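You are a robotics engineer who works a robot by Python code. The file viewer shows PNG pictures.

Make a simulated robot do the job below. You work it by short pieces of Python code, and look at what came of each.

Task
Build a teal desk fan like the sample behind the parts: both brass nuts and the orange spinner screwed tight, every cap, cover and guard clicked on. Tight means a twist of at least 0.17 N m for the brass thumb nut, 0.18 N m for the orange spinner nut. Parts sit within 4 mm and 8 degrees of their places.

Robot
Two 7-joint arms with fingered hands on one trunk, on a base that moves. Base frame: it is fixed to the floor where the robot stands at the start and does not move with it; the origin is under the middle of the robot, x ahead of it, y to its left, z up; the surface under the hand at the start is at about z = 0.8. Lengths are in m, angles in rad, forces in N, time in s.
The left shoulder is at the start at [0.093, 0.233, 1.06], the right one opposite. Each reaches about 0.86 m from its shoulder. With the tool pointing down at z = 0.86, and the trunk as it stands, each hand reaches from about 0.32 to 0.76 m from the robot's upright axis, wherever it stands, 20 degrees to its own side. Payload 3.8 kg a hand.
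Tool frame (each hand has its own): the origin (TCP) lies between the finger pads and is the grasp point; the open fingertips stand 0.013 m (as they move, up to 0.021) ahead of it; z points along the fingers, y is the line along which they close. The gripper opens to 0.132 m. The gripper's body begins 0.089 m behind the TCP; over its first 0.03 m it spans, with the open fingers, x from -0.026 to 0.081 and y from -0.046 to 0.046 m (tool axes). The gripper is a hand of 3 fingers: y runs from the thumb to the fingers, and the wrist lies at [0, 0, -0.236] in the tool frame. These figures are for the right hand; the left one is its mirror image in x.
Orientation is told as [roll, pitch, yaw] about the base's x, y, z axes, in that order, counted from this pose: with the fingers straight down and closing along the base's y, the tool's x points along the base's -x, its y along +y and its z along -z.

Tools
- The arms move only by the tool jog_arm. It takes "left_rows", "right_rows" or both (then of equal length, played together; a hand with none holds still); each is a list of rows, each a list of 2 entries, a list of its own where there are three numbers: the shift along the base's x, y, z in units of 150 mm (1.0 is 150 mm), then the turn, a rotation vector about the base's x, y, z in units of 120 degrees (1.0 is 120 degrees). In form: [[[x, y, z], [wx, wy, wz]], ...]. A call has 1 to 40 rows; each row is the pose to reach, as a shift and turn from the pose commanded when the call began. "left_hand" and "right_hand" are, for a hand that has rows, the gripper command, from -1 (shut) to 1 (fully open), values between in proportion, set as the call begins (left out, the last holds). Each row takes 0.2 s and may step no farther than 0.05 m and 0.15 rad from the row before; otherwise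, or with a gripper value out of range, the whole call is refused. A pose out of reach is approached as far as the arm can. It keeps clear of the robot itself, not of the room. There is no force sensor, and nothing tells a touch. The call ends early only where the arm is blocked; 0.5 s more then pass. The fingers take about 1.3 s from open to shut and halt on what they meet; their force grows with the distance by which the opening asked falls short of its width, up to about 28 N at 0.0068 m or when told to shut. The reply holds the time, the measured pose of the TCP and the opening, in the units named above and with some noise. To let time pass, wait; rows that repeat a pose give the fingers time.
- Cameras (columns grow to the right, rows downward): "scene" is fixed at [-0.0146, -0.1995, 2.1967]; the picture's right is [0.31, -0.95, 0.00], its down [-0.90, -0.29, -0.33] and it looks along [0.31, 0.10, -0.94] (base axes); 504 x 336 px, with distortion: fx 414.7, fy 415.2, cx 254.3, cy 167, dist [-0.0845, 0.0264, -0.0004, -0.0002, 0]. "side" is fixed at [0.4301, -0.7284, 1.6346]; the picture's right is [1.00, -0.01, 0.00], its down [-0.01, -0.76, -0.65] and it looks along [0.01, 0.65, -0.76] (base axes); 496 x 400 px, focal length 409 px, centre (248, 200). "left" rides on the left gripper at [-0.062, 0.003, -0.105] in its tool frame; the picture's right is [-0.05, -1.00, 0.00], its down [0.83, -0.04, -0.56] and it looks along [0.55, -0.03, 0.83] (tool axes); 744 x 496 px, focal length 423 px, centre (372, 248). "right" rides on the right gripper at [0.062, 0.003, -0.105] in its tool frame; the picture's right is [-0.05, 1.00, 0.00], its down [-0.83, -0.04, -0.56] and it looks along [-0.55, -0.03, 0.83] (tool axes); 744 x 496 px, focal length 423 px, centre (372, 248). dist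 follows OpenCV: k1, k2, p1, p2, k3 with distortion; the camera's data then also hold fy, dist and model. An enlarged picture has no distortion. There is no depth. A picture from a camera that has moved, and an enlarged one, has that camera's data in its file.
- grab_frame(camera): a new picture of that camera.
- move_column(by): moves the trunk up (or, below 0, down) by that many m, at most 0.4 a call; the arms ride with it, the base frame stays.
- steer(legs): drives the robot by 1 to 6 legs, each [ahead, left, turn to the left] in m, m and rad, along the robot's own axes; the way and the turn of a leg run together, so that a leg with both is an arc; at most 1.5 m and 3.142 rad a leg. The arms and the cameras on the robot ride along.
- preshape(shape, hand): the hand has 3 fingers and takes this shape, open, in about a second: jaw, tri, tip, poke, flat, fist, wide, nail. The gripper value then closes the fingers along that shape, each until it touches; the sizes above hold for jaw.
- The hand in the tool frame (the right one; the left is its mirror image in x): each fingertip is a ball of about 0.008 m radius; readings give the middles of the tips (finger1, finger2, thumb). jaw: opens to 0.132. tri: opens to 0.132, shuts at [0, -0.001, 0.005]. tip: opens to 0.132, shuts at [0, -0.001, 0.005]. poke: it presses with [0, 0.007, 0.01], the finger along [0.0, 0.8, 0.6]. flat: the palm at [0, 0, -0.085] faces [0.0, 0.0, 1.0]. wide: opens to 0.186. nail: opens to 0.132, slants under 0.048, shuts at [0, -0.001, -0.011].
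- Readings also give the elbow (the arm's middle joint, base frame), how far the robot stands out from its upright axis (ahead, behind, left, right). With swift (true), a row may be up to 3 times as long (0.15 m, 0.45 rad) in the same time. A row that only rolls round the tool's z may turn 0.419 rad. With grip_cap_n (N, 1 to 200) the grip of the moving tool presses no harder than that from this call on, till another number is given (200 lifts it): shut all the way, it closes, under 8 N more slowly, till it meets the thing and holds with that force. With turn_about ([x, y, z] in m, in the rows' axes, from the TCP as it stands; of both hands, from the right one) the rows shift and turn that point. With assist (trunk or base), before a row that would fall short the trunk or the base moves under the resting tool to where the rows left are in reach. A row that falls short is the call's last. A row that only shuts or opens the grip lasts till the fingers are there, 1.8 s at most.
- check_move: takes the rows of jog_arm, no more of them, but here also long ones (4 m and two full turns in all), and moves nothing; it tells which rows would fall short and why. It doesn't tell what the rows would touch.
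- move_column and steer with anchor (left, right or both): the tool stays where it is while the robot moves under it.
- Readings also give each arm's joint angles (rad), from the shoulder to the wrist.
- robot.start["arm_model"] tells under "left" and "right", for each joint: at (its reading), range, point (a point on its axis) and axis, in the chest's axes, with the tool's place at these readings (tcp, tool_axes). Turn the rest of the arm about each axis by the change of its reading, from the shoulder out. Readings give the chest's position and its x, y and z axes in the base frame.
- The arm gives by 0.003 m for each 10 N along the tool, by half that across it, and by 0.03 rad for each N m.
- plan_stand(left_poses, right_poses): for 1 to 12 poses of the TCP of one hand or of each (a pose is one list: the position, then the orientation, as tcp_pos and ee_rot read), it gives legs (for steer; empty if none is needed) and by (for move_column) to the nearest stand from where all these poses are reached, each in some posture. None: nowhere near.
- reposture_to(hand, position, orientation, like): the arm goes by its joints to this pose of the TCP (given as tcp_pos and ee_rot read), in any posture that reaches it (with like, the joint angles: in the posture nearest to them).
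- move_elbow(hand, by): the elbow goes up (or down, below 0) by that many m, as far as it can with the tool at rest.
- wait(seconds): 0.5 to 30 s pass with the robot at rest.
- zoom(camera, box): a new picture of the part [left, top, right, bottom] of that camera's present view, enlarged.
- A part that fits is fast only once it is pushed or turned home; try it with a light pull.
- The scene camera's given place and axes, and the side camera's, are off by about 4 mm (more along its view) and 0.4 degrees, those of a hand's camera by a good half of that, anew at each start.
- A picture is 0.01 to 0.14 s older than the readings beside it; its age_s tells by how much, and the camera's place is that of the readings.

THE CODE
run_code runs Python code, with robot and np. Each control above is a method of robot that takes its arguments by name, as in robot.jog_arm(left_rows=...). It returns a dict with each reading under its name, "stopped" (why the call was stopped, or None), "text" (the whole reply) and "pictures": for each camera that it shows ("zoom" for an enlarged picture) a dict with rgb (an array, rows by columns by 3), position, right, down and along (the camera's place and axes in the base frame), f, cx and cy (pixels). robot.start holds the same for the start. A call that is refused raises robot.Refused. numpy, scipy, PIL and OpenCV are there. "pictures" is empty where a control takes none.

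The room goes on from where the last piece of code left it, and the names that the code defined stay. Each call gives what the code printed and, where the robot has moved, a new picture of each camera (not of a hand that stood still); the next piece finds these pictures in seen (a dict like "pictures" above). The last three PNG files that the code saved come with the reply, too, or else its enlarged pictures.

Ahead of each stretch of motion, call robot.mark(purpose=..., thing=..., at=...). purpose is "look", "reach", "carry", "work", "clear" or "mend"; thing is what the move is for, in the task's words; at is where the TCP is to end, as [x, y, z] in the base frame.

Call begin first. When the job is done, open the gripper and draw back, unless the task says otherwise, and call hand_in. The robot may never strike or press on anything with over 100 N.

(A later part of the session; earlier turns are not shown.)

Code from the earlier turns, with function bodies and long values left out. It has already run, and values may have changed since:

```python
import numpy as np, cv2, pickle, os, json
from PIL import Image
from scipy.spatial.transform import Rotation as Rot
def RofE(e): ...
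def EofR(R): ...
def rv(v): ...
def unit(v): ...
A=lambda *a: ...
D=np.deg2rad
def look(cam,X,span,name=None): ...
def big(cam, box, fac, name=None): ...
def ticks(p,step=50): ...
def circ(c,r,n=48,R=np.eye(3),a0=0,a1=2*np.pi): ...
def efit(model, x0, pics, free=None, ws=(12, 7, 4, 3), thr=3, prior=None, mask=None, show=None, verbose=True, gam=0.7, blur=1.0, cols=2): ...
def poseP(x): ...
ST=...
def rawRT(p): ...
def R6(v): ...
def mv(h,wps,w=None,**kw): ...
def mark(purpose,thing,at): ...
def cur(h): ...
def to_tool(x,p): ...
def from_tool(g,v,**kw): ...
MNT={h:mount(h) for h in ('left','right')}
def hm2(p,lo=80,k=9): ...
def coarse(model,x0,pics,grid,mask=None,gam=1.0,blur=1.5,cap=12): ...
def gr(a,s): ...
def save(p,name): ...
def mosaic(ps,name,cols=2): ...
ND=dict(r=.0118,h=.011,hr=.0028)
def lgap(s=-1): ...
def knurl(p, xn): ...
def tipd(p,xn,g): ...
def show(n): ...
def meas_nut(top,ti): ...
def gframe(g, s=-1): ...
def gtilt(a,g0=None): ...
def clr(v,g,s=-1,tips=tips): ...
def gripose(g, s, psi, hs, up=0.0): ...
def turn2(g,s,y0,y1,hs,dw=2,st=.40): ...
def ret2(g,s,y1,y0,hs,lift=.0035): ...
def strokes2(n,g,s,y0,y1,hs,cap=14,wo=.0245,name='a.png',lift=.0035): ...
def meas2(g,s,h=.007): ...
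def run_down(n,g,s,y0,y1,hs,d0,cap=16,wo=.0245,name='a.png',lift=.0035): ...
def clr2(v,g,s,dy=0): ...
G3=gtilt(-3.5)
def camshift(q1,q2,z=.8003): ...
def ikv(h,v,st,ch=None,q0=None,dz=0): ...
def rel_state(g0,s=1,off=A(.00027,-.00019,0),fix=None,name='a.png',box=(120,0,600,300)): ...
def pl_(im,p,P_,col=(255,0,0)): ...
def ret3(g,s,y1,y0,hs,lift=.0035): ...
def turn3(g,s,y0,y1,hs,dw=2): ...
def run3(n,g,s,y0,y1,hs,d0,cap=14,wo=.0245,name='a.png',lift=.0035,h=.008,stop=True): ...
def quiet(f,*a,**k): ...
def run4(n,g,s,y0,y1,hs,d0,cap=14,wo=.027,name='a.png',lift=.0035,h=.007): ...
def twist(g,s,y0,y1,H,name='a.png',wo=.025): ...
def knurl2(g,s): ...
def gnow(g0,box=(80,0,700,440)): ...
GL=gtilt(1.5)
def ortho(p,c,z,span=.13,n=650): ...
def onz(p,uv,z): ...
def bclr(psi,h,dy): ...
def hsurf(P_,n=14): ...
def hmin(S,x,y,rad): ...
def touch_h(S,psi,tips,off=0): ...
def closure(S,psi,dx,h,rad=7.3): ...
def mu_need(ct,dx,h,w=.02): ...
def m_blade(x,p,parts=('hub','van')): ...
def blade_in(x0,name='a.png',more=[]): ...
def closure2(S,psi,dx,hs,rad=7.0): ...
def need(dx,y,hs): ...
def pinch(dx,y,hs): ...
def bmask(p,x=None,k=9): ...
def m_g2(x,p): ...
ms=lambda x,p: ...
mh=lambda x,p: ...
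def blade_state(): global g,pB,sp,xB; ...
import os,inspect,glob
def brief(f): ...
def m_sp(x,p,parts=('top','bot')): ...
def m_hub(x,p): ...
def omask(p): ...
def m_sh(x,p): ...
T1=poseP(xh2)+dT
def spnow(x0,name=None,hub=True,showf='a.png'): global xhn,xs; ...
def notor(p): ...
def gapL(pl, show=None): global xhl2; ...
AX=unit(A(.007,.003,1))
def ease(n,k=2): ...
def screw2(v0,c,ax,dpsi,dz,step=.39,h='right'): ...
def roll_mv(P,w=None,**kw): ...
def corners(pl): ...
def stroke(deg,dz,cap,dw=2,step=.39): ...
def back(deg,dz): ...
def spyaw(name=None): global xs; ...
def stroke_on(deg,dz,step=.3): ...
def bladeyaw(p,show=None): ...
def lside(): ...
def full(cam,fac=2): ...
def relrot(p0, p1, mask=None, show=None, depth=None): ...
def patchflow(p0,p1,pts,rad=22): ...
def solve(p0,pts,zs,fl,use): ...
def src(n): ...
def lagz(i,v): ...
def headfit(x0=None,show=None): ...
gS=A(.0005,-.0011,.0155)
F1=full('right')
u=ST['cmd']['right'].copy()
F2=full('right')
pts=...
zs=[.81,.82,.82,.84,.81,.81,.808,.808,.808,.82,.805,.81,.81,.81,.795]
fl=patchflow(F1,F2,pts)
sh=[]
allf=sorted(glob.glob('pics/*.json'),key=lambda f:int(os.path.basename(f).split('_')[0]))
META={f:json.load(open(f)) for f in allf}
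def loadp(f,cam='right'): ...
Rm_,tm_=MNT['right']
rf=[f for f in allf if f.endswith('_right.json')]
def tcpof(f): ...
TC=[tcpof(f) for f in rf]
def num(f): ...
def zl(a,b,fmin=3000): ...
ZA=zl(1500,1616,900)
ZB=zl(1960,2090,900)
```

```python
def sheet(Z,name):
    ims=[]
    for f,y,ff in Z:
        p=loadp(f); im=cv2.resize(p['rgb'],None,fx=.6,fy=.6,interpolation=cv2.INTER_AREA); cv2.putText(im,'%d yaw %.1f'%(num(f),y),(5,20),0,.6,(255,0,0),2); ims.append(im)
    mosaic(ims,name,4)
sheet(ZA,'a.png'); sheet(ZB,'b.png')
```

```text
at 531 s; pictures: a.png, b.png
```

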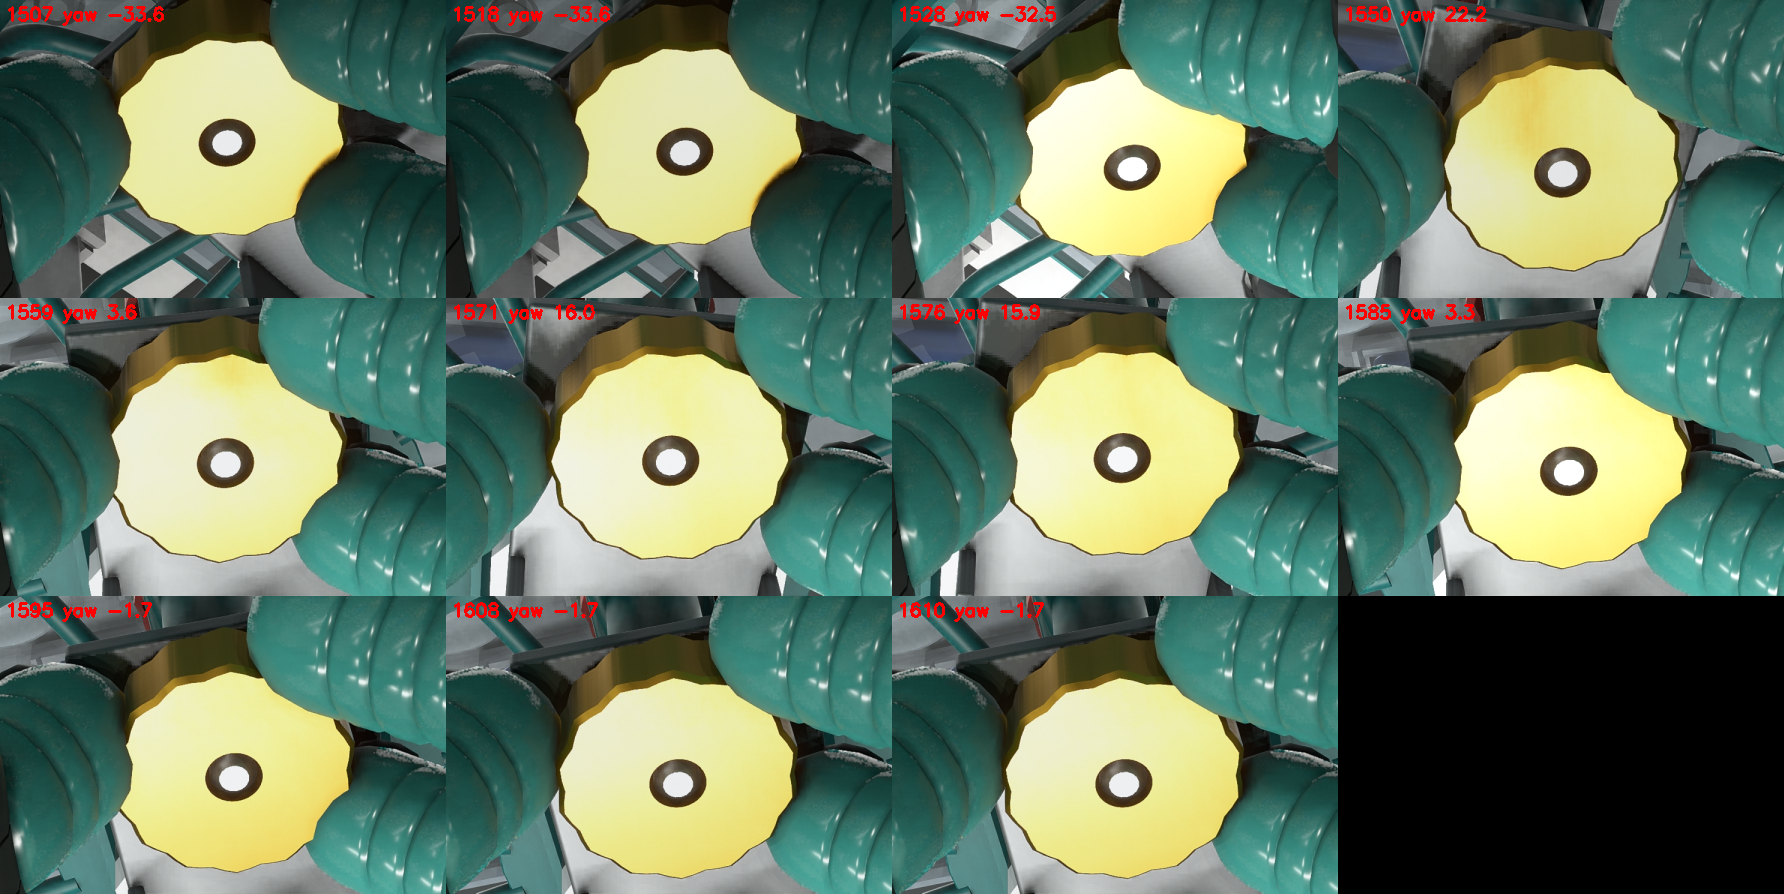

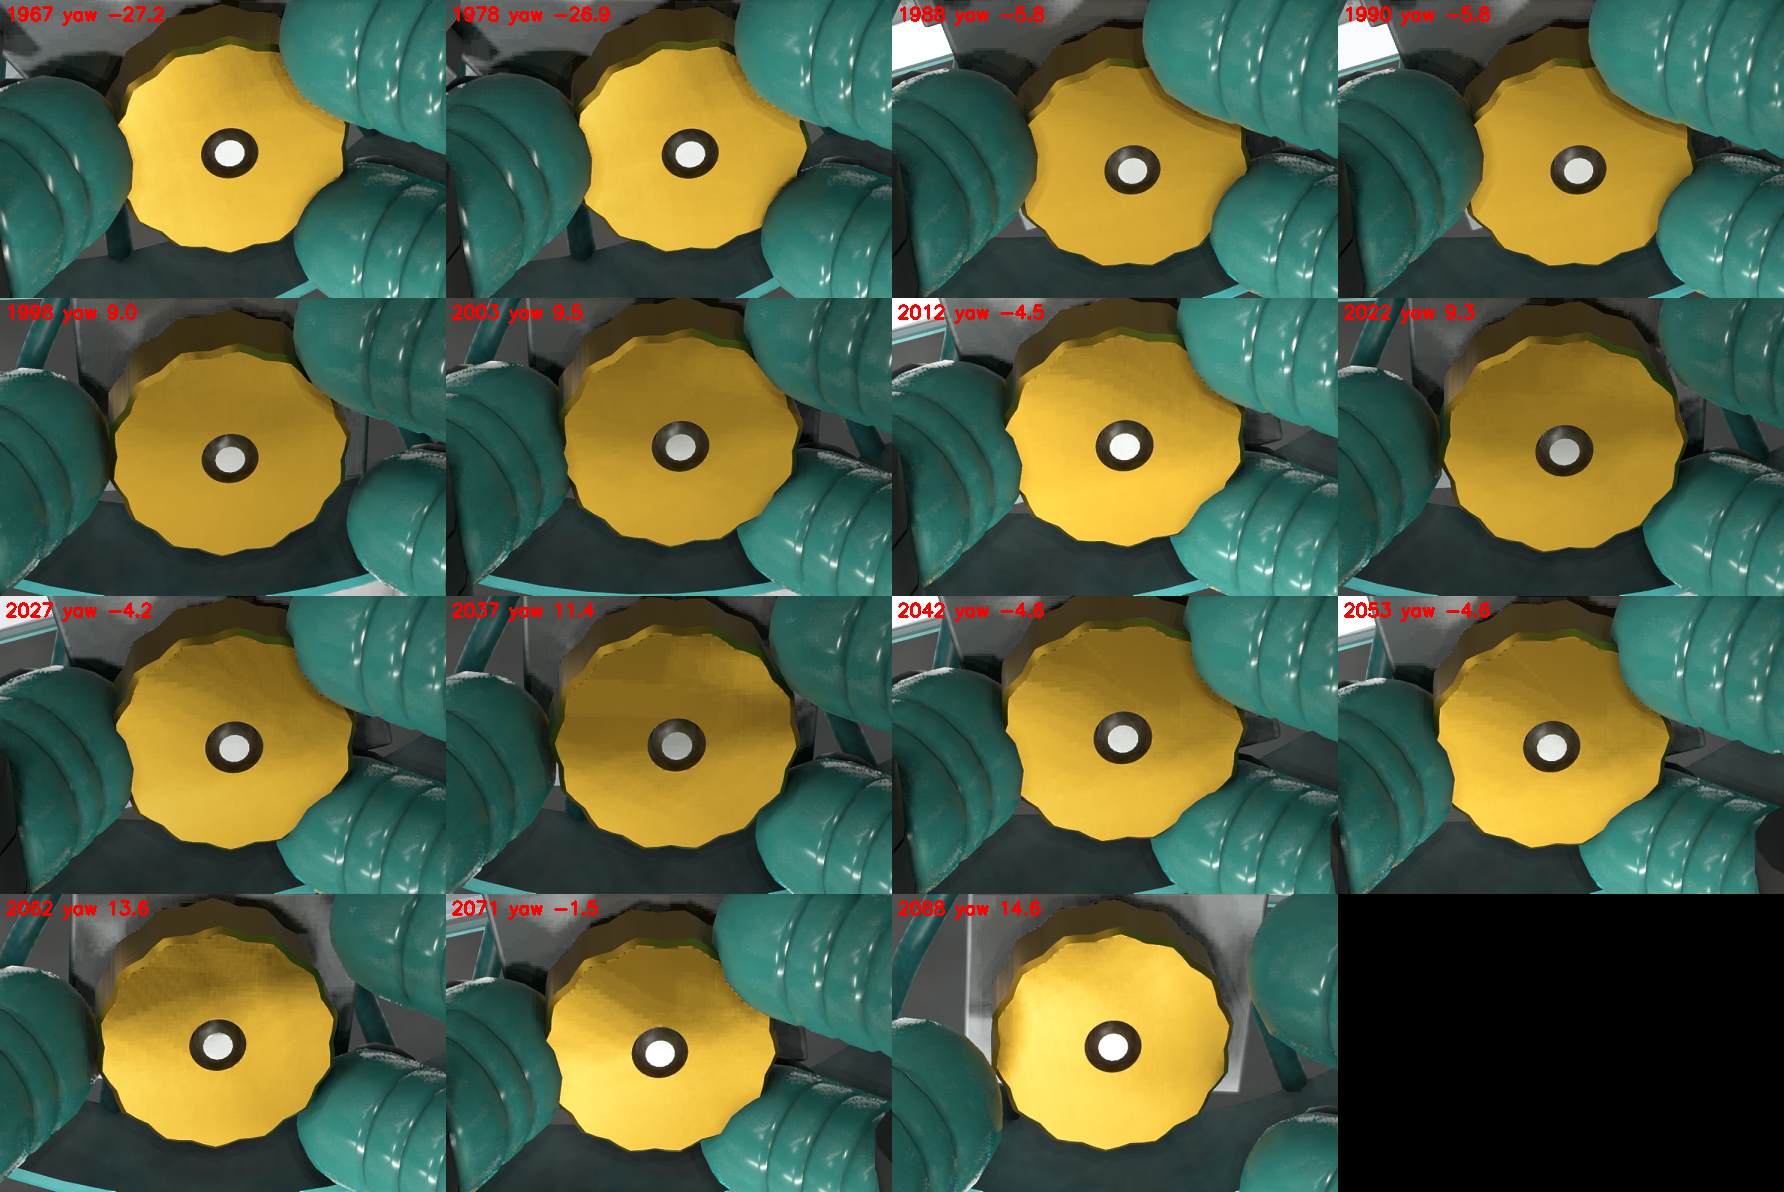

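```python
def kn_old(f,g,s):
    p=loadp(f); o,F=gframe(g,s); top=o+F[:,2]*.0063; Q=rv([g['rx'],g['ry'],0])
    mm=lambda x,p:[circ(A(x['x'],x['y'],x['z']),.0028,30,Q),circ(A(x['x'],x['y'],x['z'])+Q[:,2]*.0002,.00148,20,Q)]
    x=coarse(mm,dict(x=top[0],y=top[1],z=top[2]),[p],dict(x=gr(.004,.0001),y=gr(.004,.0001)))
    x=efit(mm,x,[p],free=['x','y'],ws=(4,3),verbose=False,gam=1); c=poseP(x)-Q[:,2]*ND['h']
    xn=dict(x=c[0],y=c[1],z=c[2],rx=g['rx'],ry=g['ry'],yaw=0); k=knurl(p,xn)
    Rc,tc=rawRT(p); R=Rc@Rm_.T; t=tc-R@tm_
    try: td=tipd(p,xn,g)[0]
    except Exception: td=None
    return k,(R.T@(poseP(x)-t)*1000).round(1),td
for Z,g,s in ((ZA,G3,-1),(ZB,GL,1)):
    for f,y,ff in Z:
        k,ih,td=kn_old(f,g,s); print(num(f),'hand %.1f'%y,'knurl',[float(a) for a in k],'in-hand phase %.1f'%((k[0]-y)%(360/14)),ih,td)
    print()
```

```text
1507 hand -33.6 knurl [24.2, 0.25, 120.0] in-hand phase 6.3 [-1.2  1.3  4.1] 0.03
1518 hand -33.6 knurl [25.0, 0.26, 115.0] in-hand phase 7.1 [-2.3 -0.   6.3] 0.18
1528 hand -32.5 knurl [23.6, 0.16, 107.0] in-hand phase 4.6 [-5.9  1.2  5.4] 0.25
1550 hand 22.2 knurl [24.9, 0.25, 204.0] in-hand phase 2.7 [-3.3  0.1  2.8] 0.23
1559 hand 3.6 knurl [22.8, 0.23, 149.0] in-hand phase 19.2 [-2.4 -0.1  3. ] 0.25
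1571 hand 16.0 knurl [23.8, 0.24, 198.0] in-hand phase 7.8 [-2.6  0.1  1.9] 0.21
1576 hand 15.9 knurl [23.5, 0.24, 149.0] in-hand phase 7.6 [-1.7  0.6  2.1] 0.25
1585 hand 3.3 knurl [22.6, 0.23, 152.0] in-hand phase 19.3 [-3.5  0.3  3.7] 0.26
1595 hand -1.7 knurl [22.7, 0.23, 140.0] in-hand phase 24.4 [-4.2  0.6  3.5] 0.25
1608 hand -1.7 knurl [0.4, 0.09, 96.0] in-hand phase 2.1 [-3.6  0.2  3.5] 1.88
1610 hand -1.7 knurl [0.2, 0.1, 97.0] in-hand phase 1.9 [-3.6  0.2  3.5] 1.89

1967 hand -27.2 knurl [21.8, 0.21, 125.0] in-hand phase 23.3 [-0.6 -0.2  4.5] 0.03
1978 hand -26.9 knurl [9.0, 0.24, 125.0] in-hand phase 10.2 [-0.1 -0.2  4.5] 0.17
1988 hand -5.8 knurl [10.4, 0.08, 60.0] in-hand phase 16.2 [-2.1  0.9  3.3] 0.24
1990 hand -5.8 knurl [9.8, 0.06, 59.0] in-hand phase 15.6 [-2.1  0.9  3.3] 0.24
1998 hand 9.0 knurl [2.6, 0.14, 136.0] in-hand phase 19.3 [-0.3  0.4  2.7] 0.23
2003 hand 9.5 knurl [1.6, 0.2, 96.0] in-hand phase 17.8 [0.8 0.6 1.1] 0.21
2012 hand -4.5 knurl [19.8, 0.16, 111.0] in-hand phase 24.3 [ 0.5 -0.1  1.5] 0.21
2022 hand 9.3 knurl [21.8, 0.19, 146.0] in-hand phase 12.5 [ 0.5 -0.4  0.3] 0.21
2027 hand -4.2 knurl [16.6, 0.18, 109.0] in-hand phase 20.8 [0.9 0.6 1.6] 0.2
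2037 hand 11.4 knurl [18.1, 0.17, 157.0] in-hand phase 6.7 [ 2.7 -1.   4. ] 0.18
2042 hand -4.6 knurl [9.1, 0.14, 109.0] in-hand phase 13.7 [0.9 0.8 2.4] 0.21
2053 hand -4.6 knurl [9.4, 0.15, 108.0] in-hand phase 14.0 [0.9 0.8 2.4] 0.21
2062 hand 13.6 knurl [9.0, 0.23, 150.0] in-hand phase 21.1 [-1.   1.   5.3] 0.15
2071 hand -1.5 knurl [7.0, 0.14, 118.0] in-hand phase 8.5 [2.1 1.1 3.1] 0.17
2088 hand 14.6 knurl [7.0, 0.21, 222.0] in-hand phase 18.1 [-1.6 -2.6 19.4] 0.08
at 531 s; pictures: none, as the robot has not moved
```

```python
WHY='brass thumb nut (twist too near the limit): take off spinner nut and blade'
def stroke(deg,dz,cap,dw=2,step=.39,why=('work','orange spinner nut')):
    u=ST['cmd']['right'].copy(); c=u[:3]+R6(u)@gS
    P=screw2(u,c,AX,-D(deg),dz,step); P=np.vstack([np.tile(u,(dw,1)),P]) if dw else P
    mark(*why,P[-1]); return roll_mv(P,0,grip_cap_n=cap,contact='right')
def stroke_on(deg,dz,step=.3,why=('work','orange spinner nut')):
    u=ST['cmd']['right'].copy(); c=u[:3]+R6(u)@gS
    P=screw2(u,c,AX,-D(deg),dz,step); mark(*why,P[-1]); return roll_mv(P,None,contact='right')
def back(deg,dz,why=('work','orange spinner nut'),lift=.0015,dxy=(0,0),w=.034):
    u=ST['cmd']['right'].copy(); c=u[:3]+R6(u)@gS
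    P=screw2(u,c,AX,D(deg),dz); n=len(P); P[:,:2]+=ease(n)[:,None]*np.array(dxy)
    P[:,2]+=lift*np.clip(np.minimum(np.arange(n)+1,n-1-np.arange(n))/2,0,1)
    P=np.vstack([u[None],P]); mark(*why,P[-1]); r=roll_mv(P,w); ST['con']['right']=False; return r
MS=('mend','orange spinner nut'); AX=unit(A(.003,.003,1))
u=ST['cmd']['right'].copy(); v=u.copy(); v[:3]+=R6(u)@A(.0002,-.0014,0)
mark(*MS,v); r=mv('right',v[None])
gS=A(-.0005,-.0011,.0154)
r=stroke(-28,0,200,dw=3,step=.12,why=MS)
sh=[]; xb_,xs=headfit(dict(x=.4757,y=-.2398,z=.9208,yaw=D(62),rx=0,ry=0),sh); mosaic(sh+[lside()],'a.png')
```

```text
t 531.1 right p [ 0.4745 -0.24    0.9495] yaw -76.09 tilt [ 0.27 -1.06] | meas-cmd mm [1.  0.2 0.8] deg [-0.12 -0.07 -0.05] | w 0.0435 tips [[0.0117, 0.0296, 0.0047], [-0.0122, 0.0291, 0.0051], [0.0005, -0.0301, 0.0041]] q [2.091, 1.716, -1.052, 2.438, 2.07, -1.651, 1.122]
t 534.5 right p [ 0.4747 -0.2402  0.9488] yaw -48.79 tilt [ 0.59 -1.1 ] | meas-cmd mm [ 0.6 -0.4 -0.8] deg [-0.69 -0.21 -0.4 ] | w 0.0194 tips [[0.012, 0.0149, 0.0039], [-0.0119, 0.0168, 0.0044], [0.0, -0.0157, 0.003]] q [2.046, 1.716, -1.002, 2.44, 2.073, -1.653, 0.644]
blade [ 0.4768 -0.2392  0.9202] yaw 65.1 tilt [-0.6  1.2] spinner [ 0.4769 -0.2398  0.9338] yaw 10.9 rel 5.8 in hand [-1.1  1.5 15. ]
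at 535 s; pictures: scene, right, side, a.png
```

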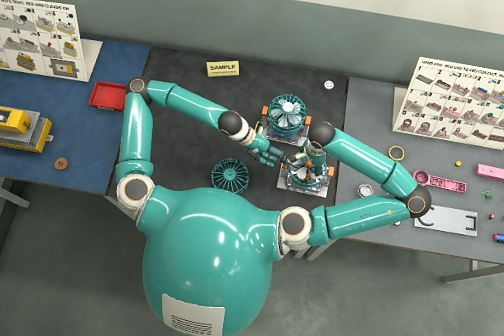

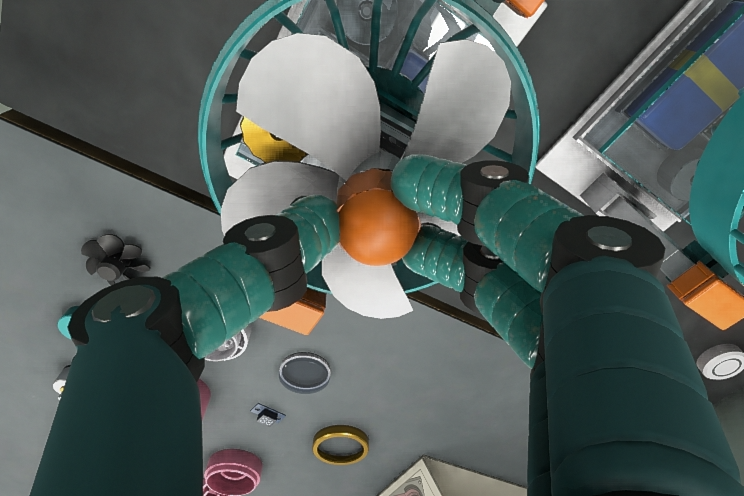

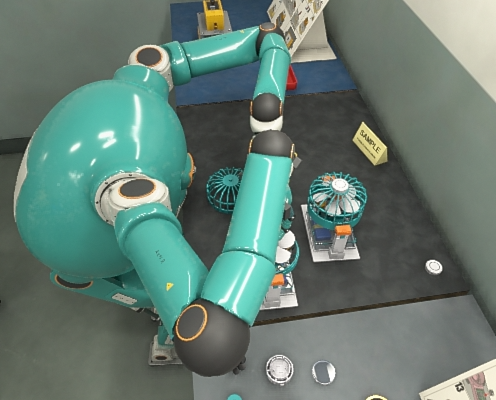

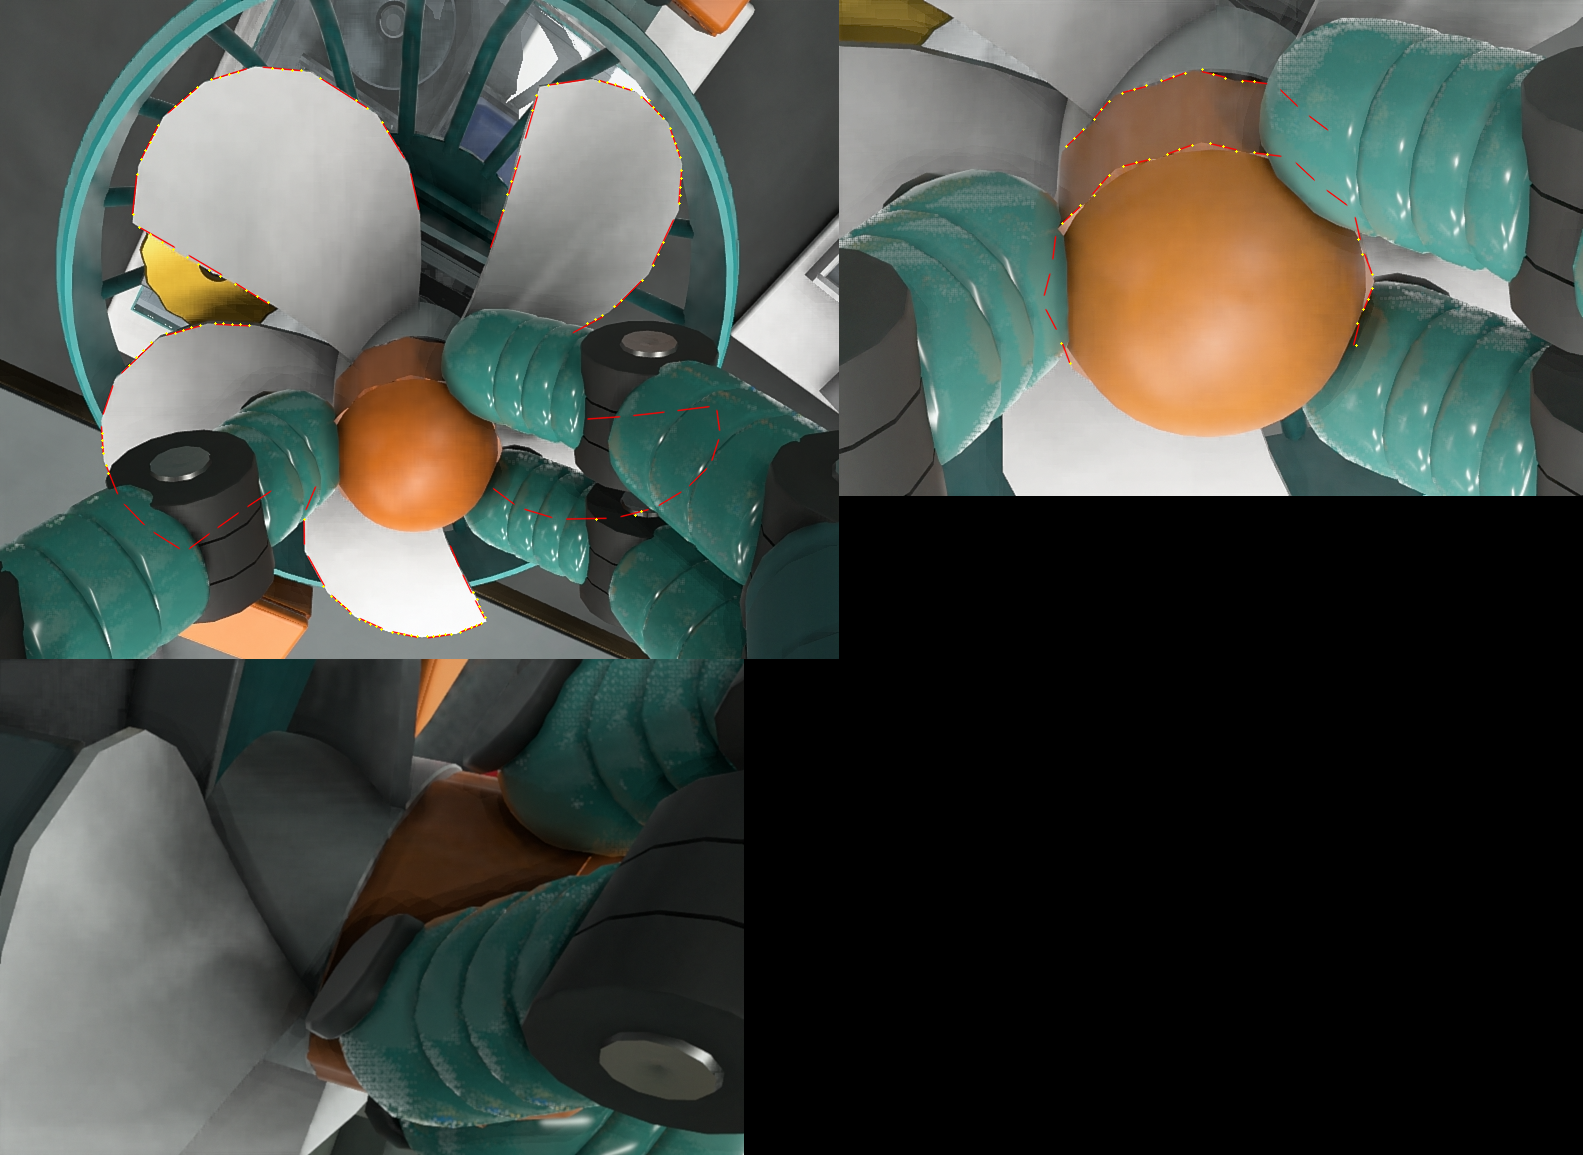

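```python
gS=A(-.0005,.0002,.0152)
r=stroke_on(-25,.0001,.14,why=MS)
sh=[]; xb_,xs=headfit(dict(xb_,yaw=xb_['yaw']-D(1)),sh); mosaic(sh+[lside()],'a.png')
```

```text
t 536.0 right p [ 0.4756 -0.2399  0.9488] yaw -23.49 tilt [ 1.18 -0.32] | meas-cmd mm [ 1.4  0.2 -0.9] deg [-0.39  0.11 -0.1 ] | w 0.019 tips [[0.012, 0.0149, 0.0039], [-0.0123, 0.0169, 0.0056], [0.0, -0.0157, 0.003]] q [2.044, 1.723, -1.012, 2.431, 2.08, -1.644, 0.187]
blade [ 0.4771 -0.2382  0.92  ] yaw 65.0 tilt [-0.8  1.1] spinner [ 0.4773 -0.2385  0.9337] yaw 8.5 rel 3.5 in hand [-1.1  1.6 15.1]
at 536 s; pictures: scene, right, side, a.png
```

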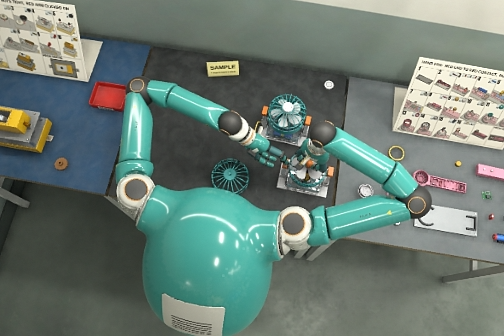

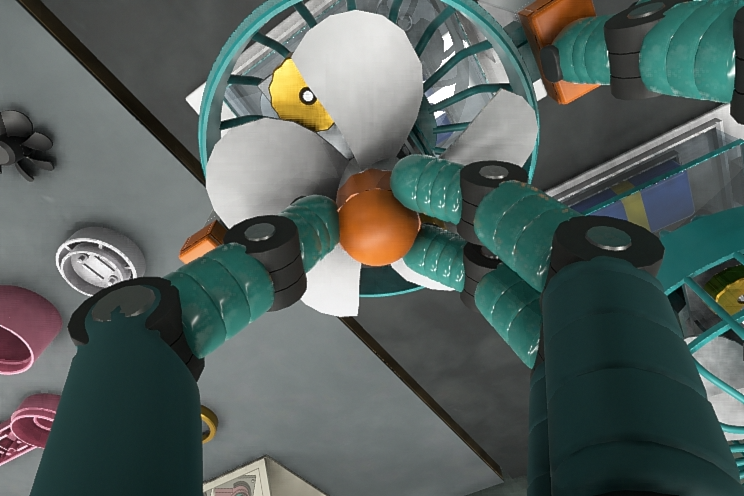

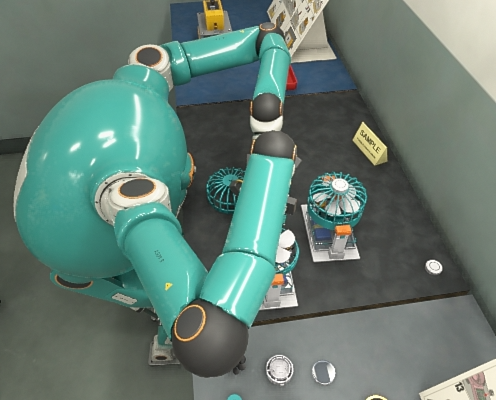

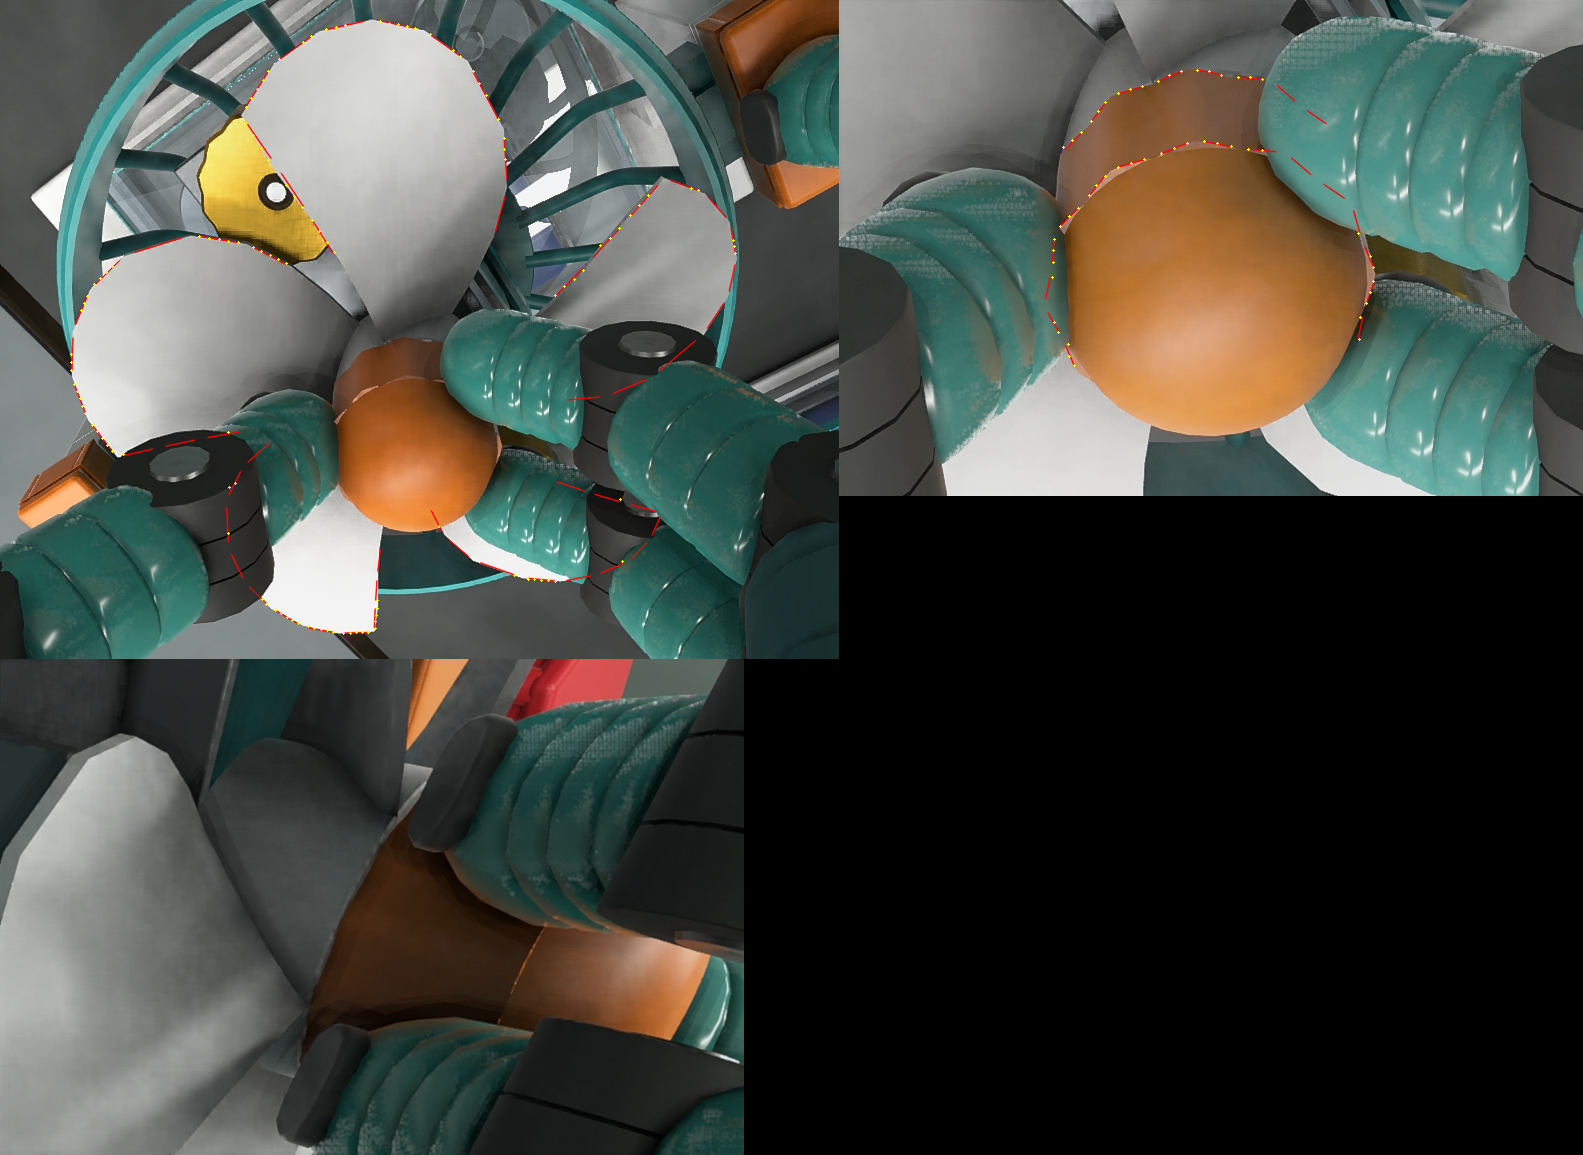

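```python
u=ST['cmd']['right']; r=stroke_on(-(157-np.degrees(u[3])),.0005,.39,why=MS)
r=back(-332,-.0003,why=MS)
def spfit(name='a.png'):
    global xs
    pr=look('right',T1+A(0,0,-.003),.07); sh=[]; x0=dict(from_tool((gS,np.eye(3)),cur('right')),rx=0,ry=0,yaw=0)
    x=coarse(m_sp,x0,[pr],dict(x=gr(.003,.0002),y=gr(.003,.0002),z=gr(.002,.001),yaw=gr(D(15),D(2.5))),omask2,gam=.7)
    xs=efit(m_sp,x,[pr],free=['x','y','z','yaw'],ws=(5,4,3),mask=omask2,show=sh,prior=dict(z=.001,yaw=.3),verbose=False)
    g=to_tool(xs,pr); print('spinner',poseP(xs),'yaw mod30 %.1f'%(np.degrees(xs['yaw'])%30),'in hand',(g[0]*1000).round(1))
    if name: mosaic([sh[0],ticks(lside())],name)
    return g[0]
def omask2(p):
    return hm2(p)|~(cv2.dilate(notor(p),np.ones((7,7)))>0)
gS=A(.0002,-.0011,.015); gm=spfit()
```

```text
t 538.6 right p [ 0.4755 -0.2401  0.9496] yaw 156.77 tilt [-1.68  0.7 ] | meas-cmd mm [-0.  -0.7 -0.5] deg [-0.23 -0.26  0.14] | w 0.019 tips [[0.012, 0.0145, 0.004], [-0.0123, 0.0169, 0.0056], [0.0, -0.0157, 0.003]] q [1.895, 1.632, -0.819, 2.405, 2.08, -1.759, -2.889]
t 543.4 right p [ 0.4758 -0.2392  0.9501] yaw -175.29 tilt [-1.29 -0.01] | meas-cmd mm [ 1.  -0.1  0.5] deg [-0.49  0.26  0.1 ] | w 0.034 tips [[0.0118, 0.0244, 0.0066], [-0.0115, 0.0239, 0.0043], [-0.0005, -0.0264, 0.0036]] q [2.176, 1.691, -1.164, 2.426, 2.07, -1.656, 2.861]
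spinner [ 0.4751 -0.2394  0.9342] yaw mod30 9.8 in hand [-0.7 -0.2 15.9]
at 543 s; pictures: scene, right, side, a.png
```

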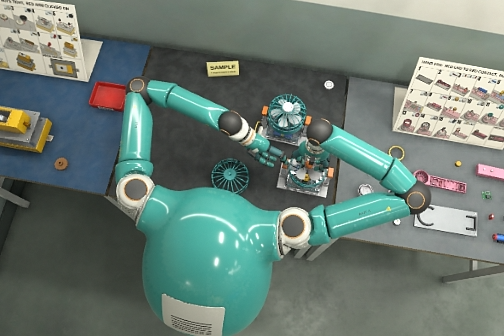

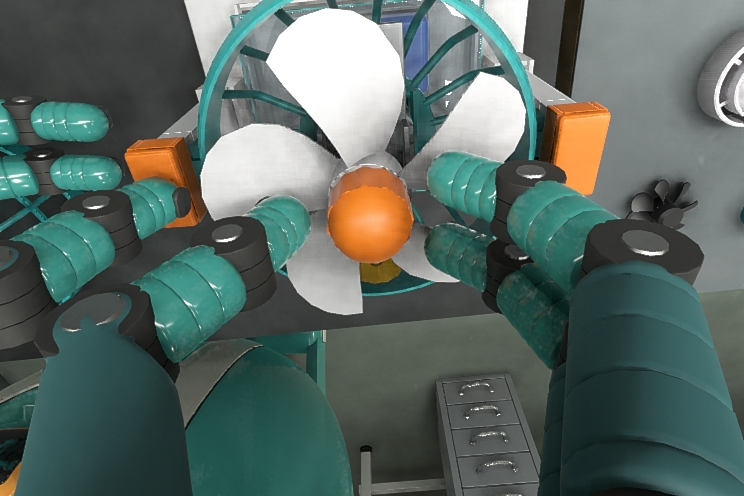

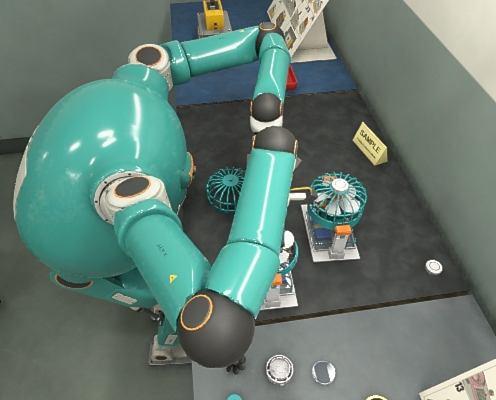

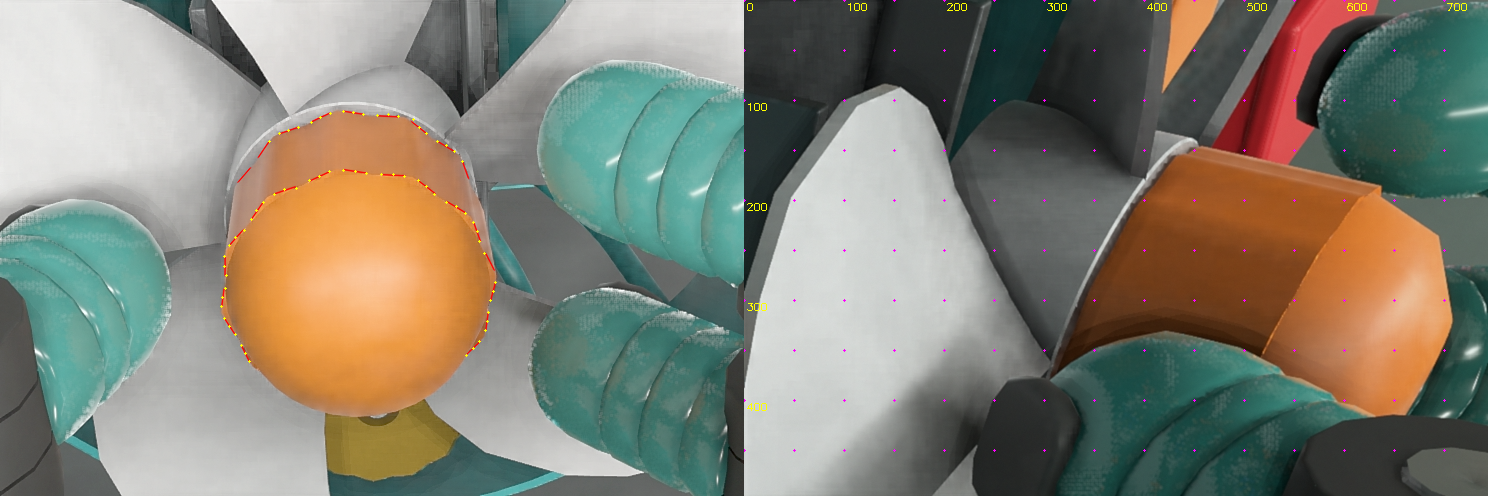

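```python
for k in range(3):
    gS=A(.6*gm[0],.6*gm[1]-.0004,gm[2])
    r=stroke(-332,.0009,18,why=MS)
    r=back(-332,float(np.clip(.0144-gm[2],-.0008,.0003)),why=MS)
    gS=A(0,-.0008,.0148); gm=spfit()
    if np.abs(gm[:2]).max()>.0025: break
```

```text
t 548.2 right p [ 0.4764 -0.2391  0.9502] yaw 156.67 tilt [-1.46  0.4 ] | meas-cmd mm [ 0.7  0.3 -0.8] deg [-0.04 -0.21 -0.13] | w 0.018 tips [[0.0116, 0.0148, 0.0046], [-0.0119, 0.0169, 0.0049], [-0.0002, -0.0171, 0.0046]] q [1.857, 1.623, -0.784, 2.409, 2.072, -1.763, -2.882]
t 553.1 right p [ 0.4761 -0.2389  0.9498] yaw -175.17 tilt [-1.3   0.03] | meas-cmd mm [ 0.4  0.6 -0.8] deg [ 0.2  -0.    0.08] | w 0.0341 tips [[0.0116, 0.0246, 0.0054], [-0.0123, 0.0246, 0.0048], [0.0001, -0.0258, 0.0042]] q [2.14, 1.682, -1.126, 2.428, 2.065, -1.662, 2.864]
spinner [ 0.4752 -0.2398  0.9356] yaw mod30 11.3 in hand [-0.9  0.6 14.2]
t 558.0 right p [ 0.4764 -0.2388  0.9504] yaw 157.10 tilt [-1.36  0.38] | meas-cmd mm [ 0.3  0.4 -0.3] deg [ 0.27 -0.13 -0.19] | w 0.0181 tips [[0.0127, 0.0149, 0.0045], [-0.0127, 0.0156, 0.0045], [-0.0004, -0.0176, 0.0047]] q [1.85, 1.623, -0.785, 2.412, 2.065, -1.756, -2.889]
t 562.8 right p [ 0.4761 -0.2388  0.9505] yaw -175.32 tilt [-1.33 -0.05] | meas-cmd mm [ 0.1  0.  -0.6] deg [-0.25 -0.07 -0.14] | w 0.0341 tips [[0.0113, 0.0247, 0.005], [-0.0119, 0.0252, 0.005], [0.0, -0.026, 0.0043]] q [2.178, 1.686, -1.168, 2.429, 2.065, -1.655, 2.866]
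spinner [ 0.4753 -0.2392  0.9361] yaw mod30 12.8 in hand [-0.8 -0.1 14.4]
t 567.7 right p [ 0.4756 -0.2399  0.9515] yaw 157.12 tilt [-1.47  0.44] | meas-cmd mm [-0.4 -0.9  0.2] deg [ 0.44 -0.16 -0.08] | w 0.0185 tips [[0.0116, 0.0155, 0.0051], [-0.0123, 0.0155, 0.0044], [0.0005, -0.0176, 0.0034]] q [1.864, 1.627, -0.785, 2.407, 2.075, -1.765, -2.89]
t 572.6 right p [ 0.4761 -0.2394  0.9518] yaw -175.44 tilt [-1.3  -0.08] | meas-cmd mm [-0.  -1.   0.6] deg [-0.2   0.06 -0.04] | w 0.0341 tips [[0.0121, 0.0249, 0.005], [-0.0126, 0.0249, 0.0047], [-0.0001, -0.0263, 0.0037]] q [2.185, 1.689, -1.168, 2.426, 2.073, -1.656, 2.864]
spinner [ 0.4761 -0.2406  0.9369] yaw mod30 12.7 in hand [-0.1  0.8 15. ]
at 573 s; pictures: scene, side, a.png
```

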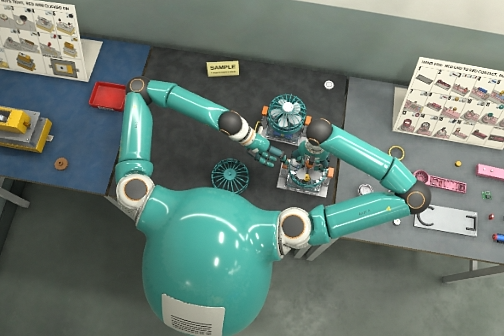

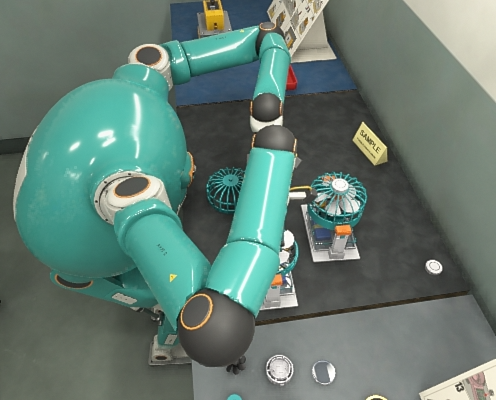

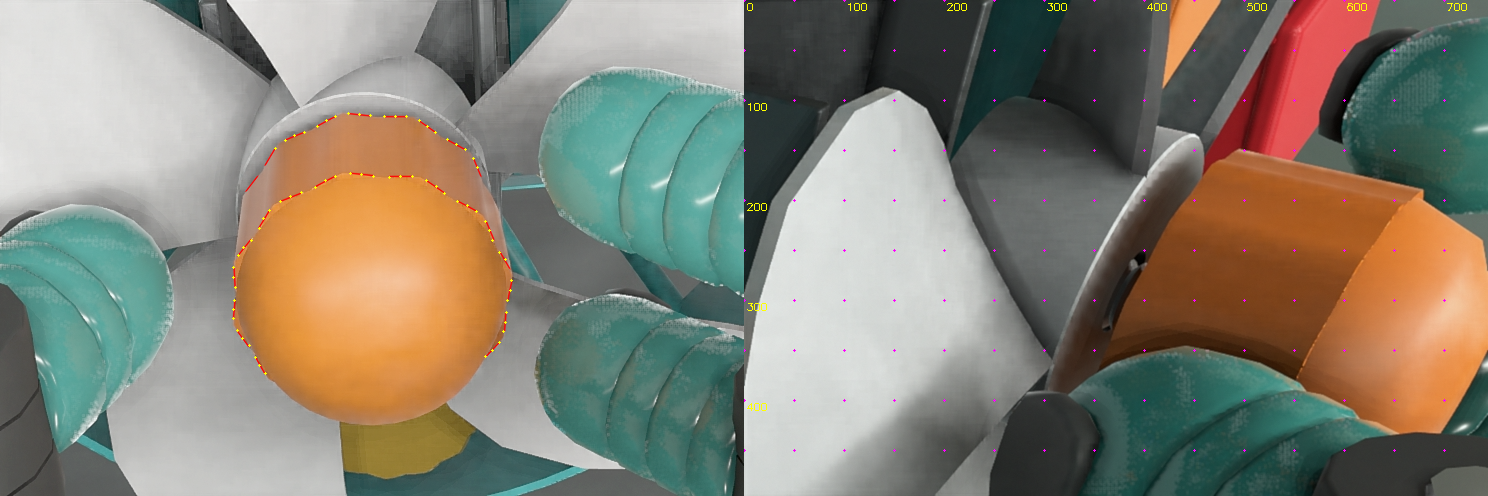

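```python
gS=A(0,.0002,.015)
r=stroke(-333,.0022,18,why=MS)
u=ST['cmd']['right'].copy()
r=mv('right',np.array([u+A(0,0,.0015,0,0,0),u+A(0,0,.003,0,0,0)]),contact='right')
gm=spfit()
sc=big('scene',[250,40,400,220],3.5,'c_now'); 
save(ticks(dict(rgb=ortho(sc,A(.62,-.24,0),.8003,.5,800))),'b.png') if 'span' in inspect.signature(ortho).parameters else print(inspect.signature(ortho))
```

```text
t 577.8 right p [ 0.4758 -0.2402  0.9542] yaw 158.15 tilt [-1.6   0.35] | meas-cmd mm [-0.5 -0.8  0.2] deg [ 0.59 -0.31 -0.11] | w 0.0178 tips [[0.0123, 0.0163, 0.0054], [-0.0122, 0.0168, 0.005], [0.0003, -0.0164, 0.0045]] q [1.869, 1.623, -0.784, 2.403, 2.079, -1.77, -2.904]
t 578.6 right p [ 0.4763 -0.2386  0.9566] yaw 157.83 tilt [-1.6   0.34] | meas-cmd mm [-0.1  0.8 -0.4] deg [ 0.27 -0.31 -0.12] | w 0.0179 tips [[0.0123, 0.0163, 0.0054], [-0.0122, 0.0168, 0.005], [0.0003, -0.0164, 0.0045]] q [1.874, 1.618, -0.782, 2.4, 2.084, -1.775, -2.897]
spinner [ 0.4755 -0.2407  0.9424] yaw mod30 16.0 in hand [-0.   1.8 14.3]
at 579 s; pictures: scene, right, side, a.png, b.png
```

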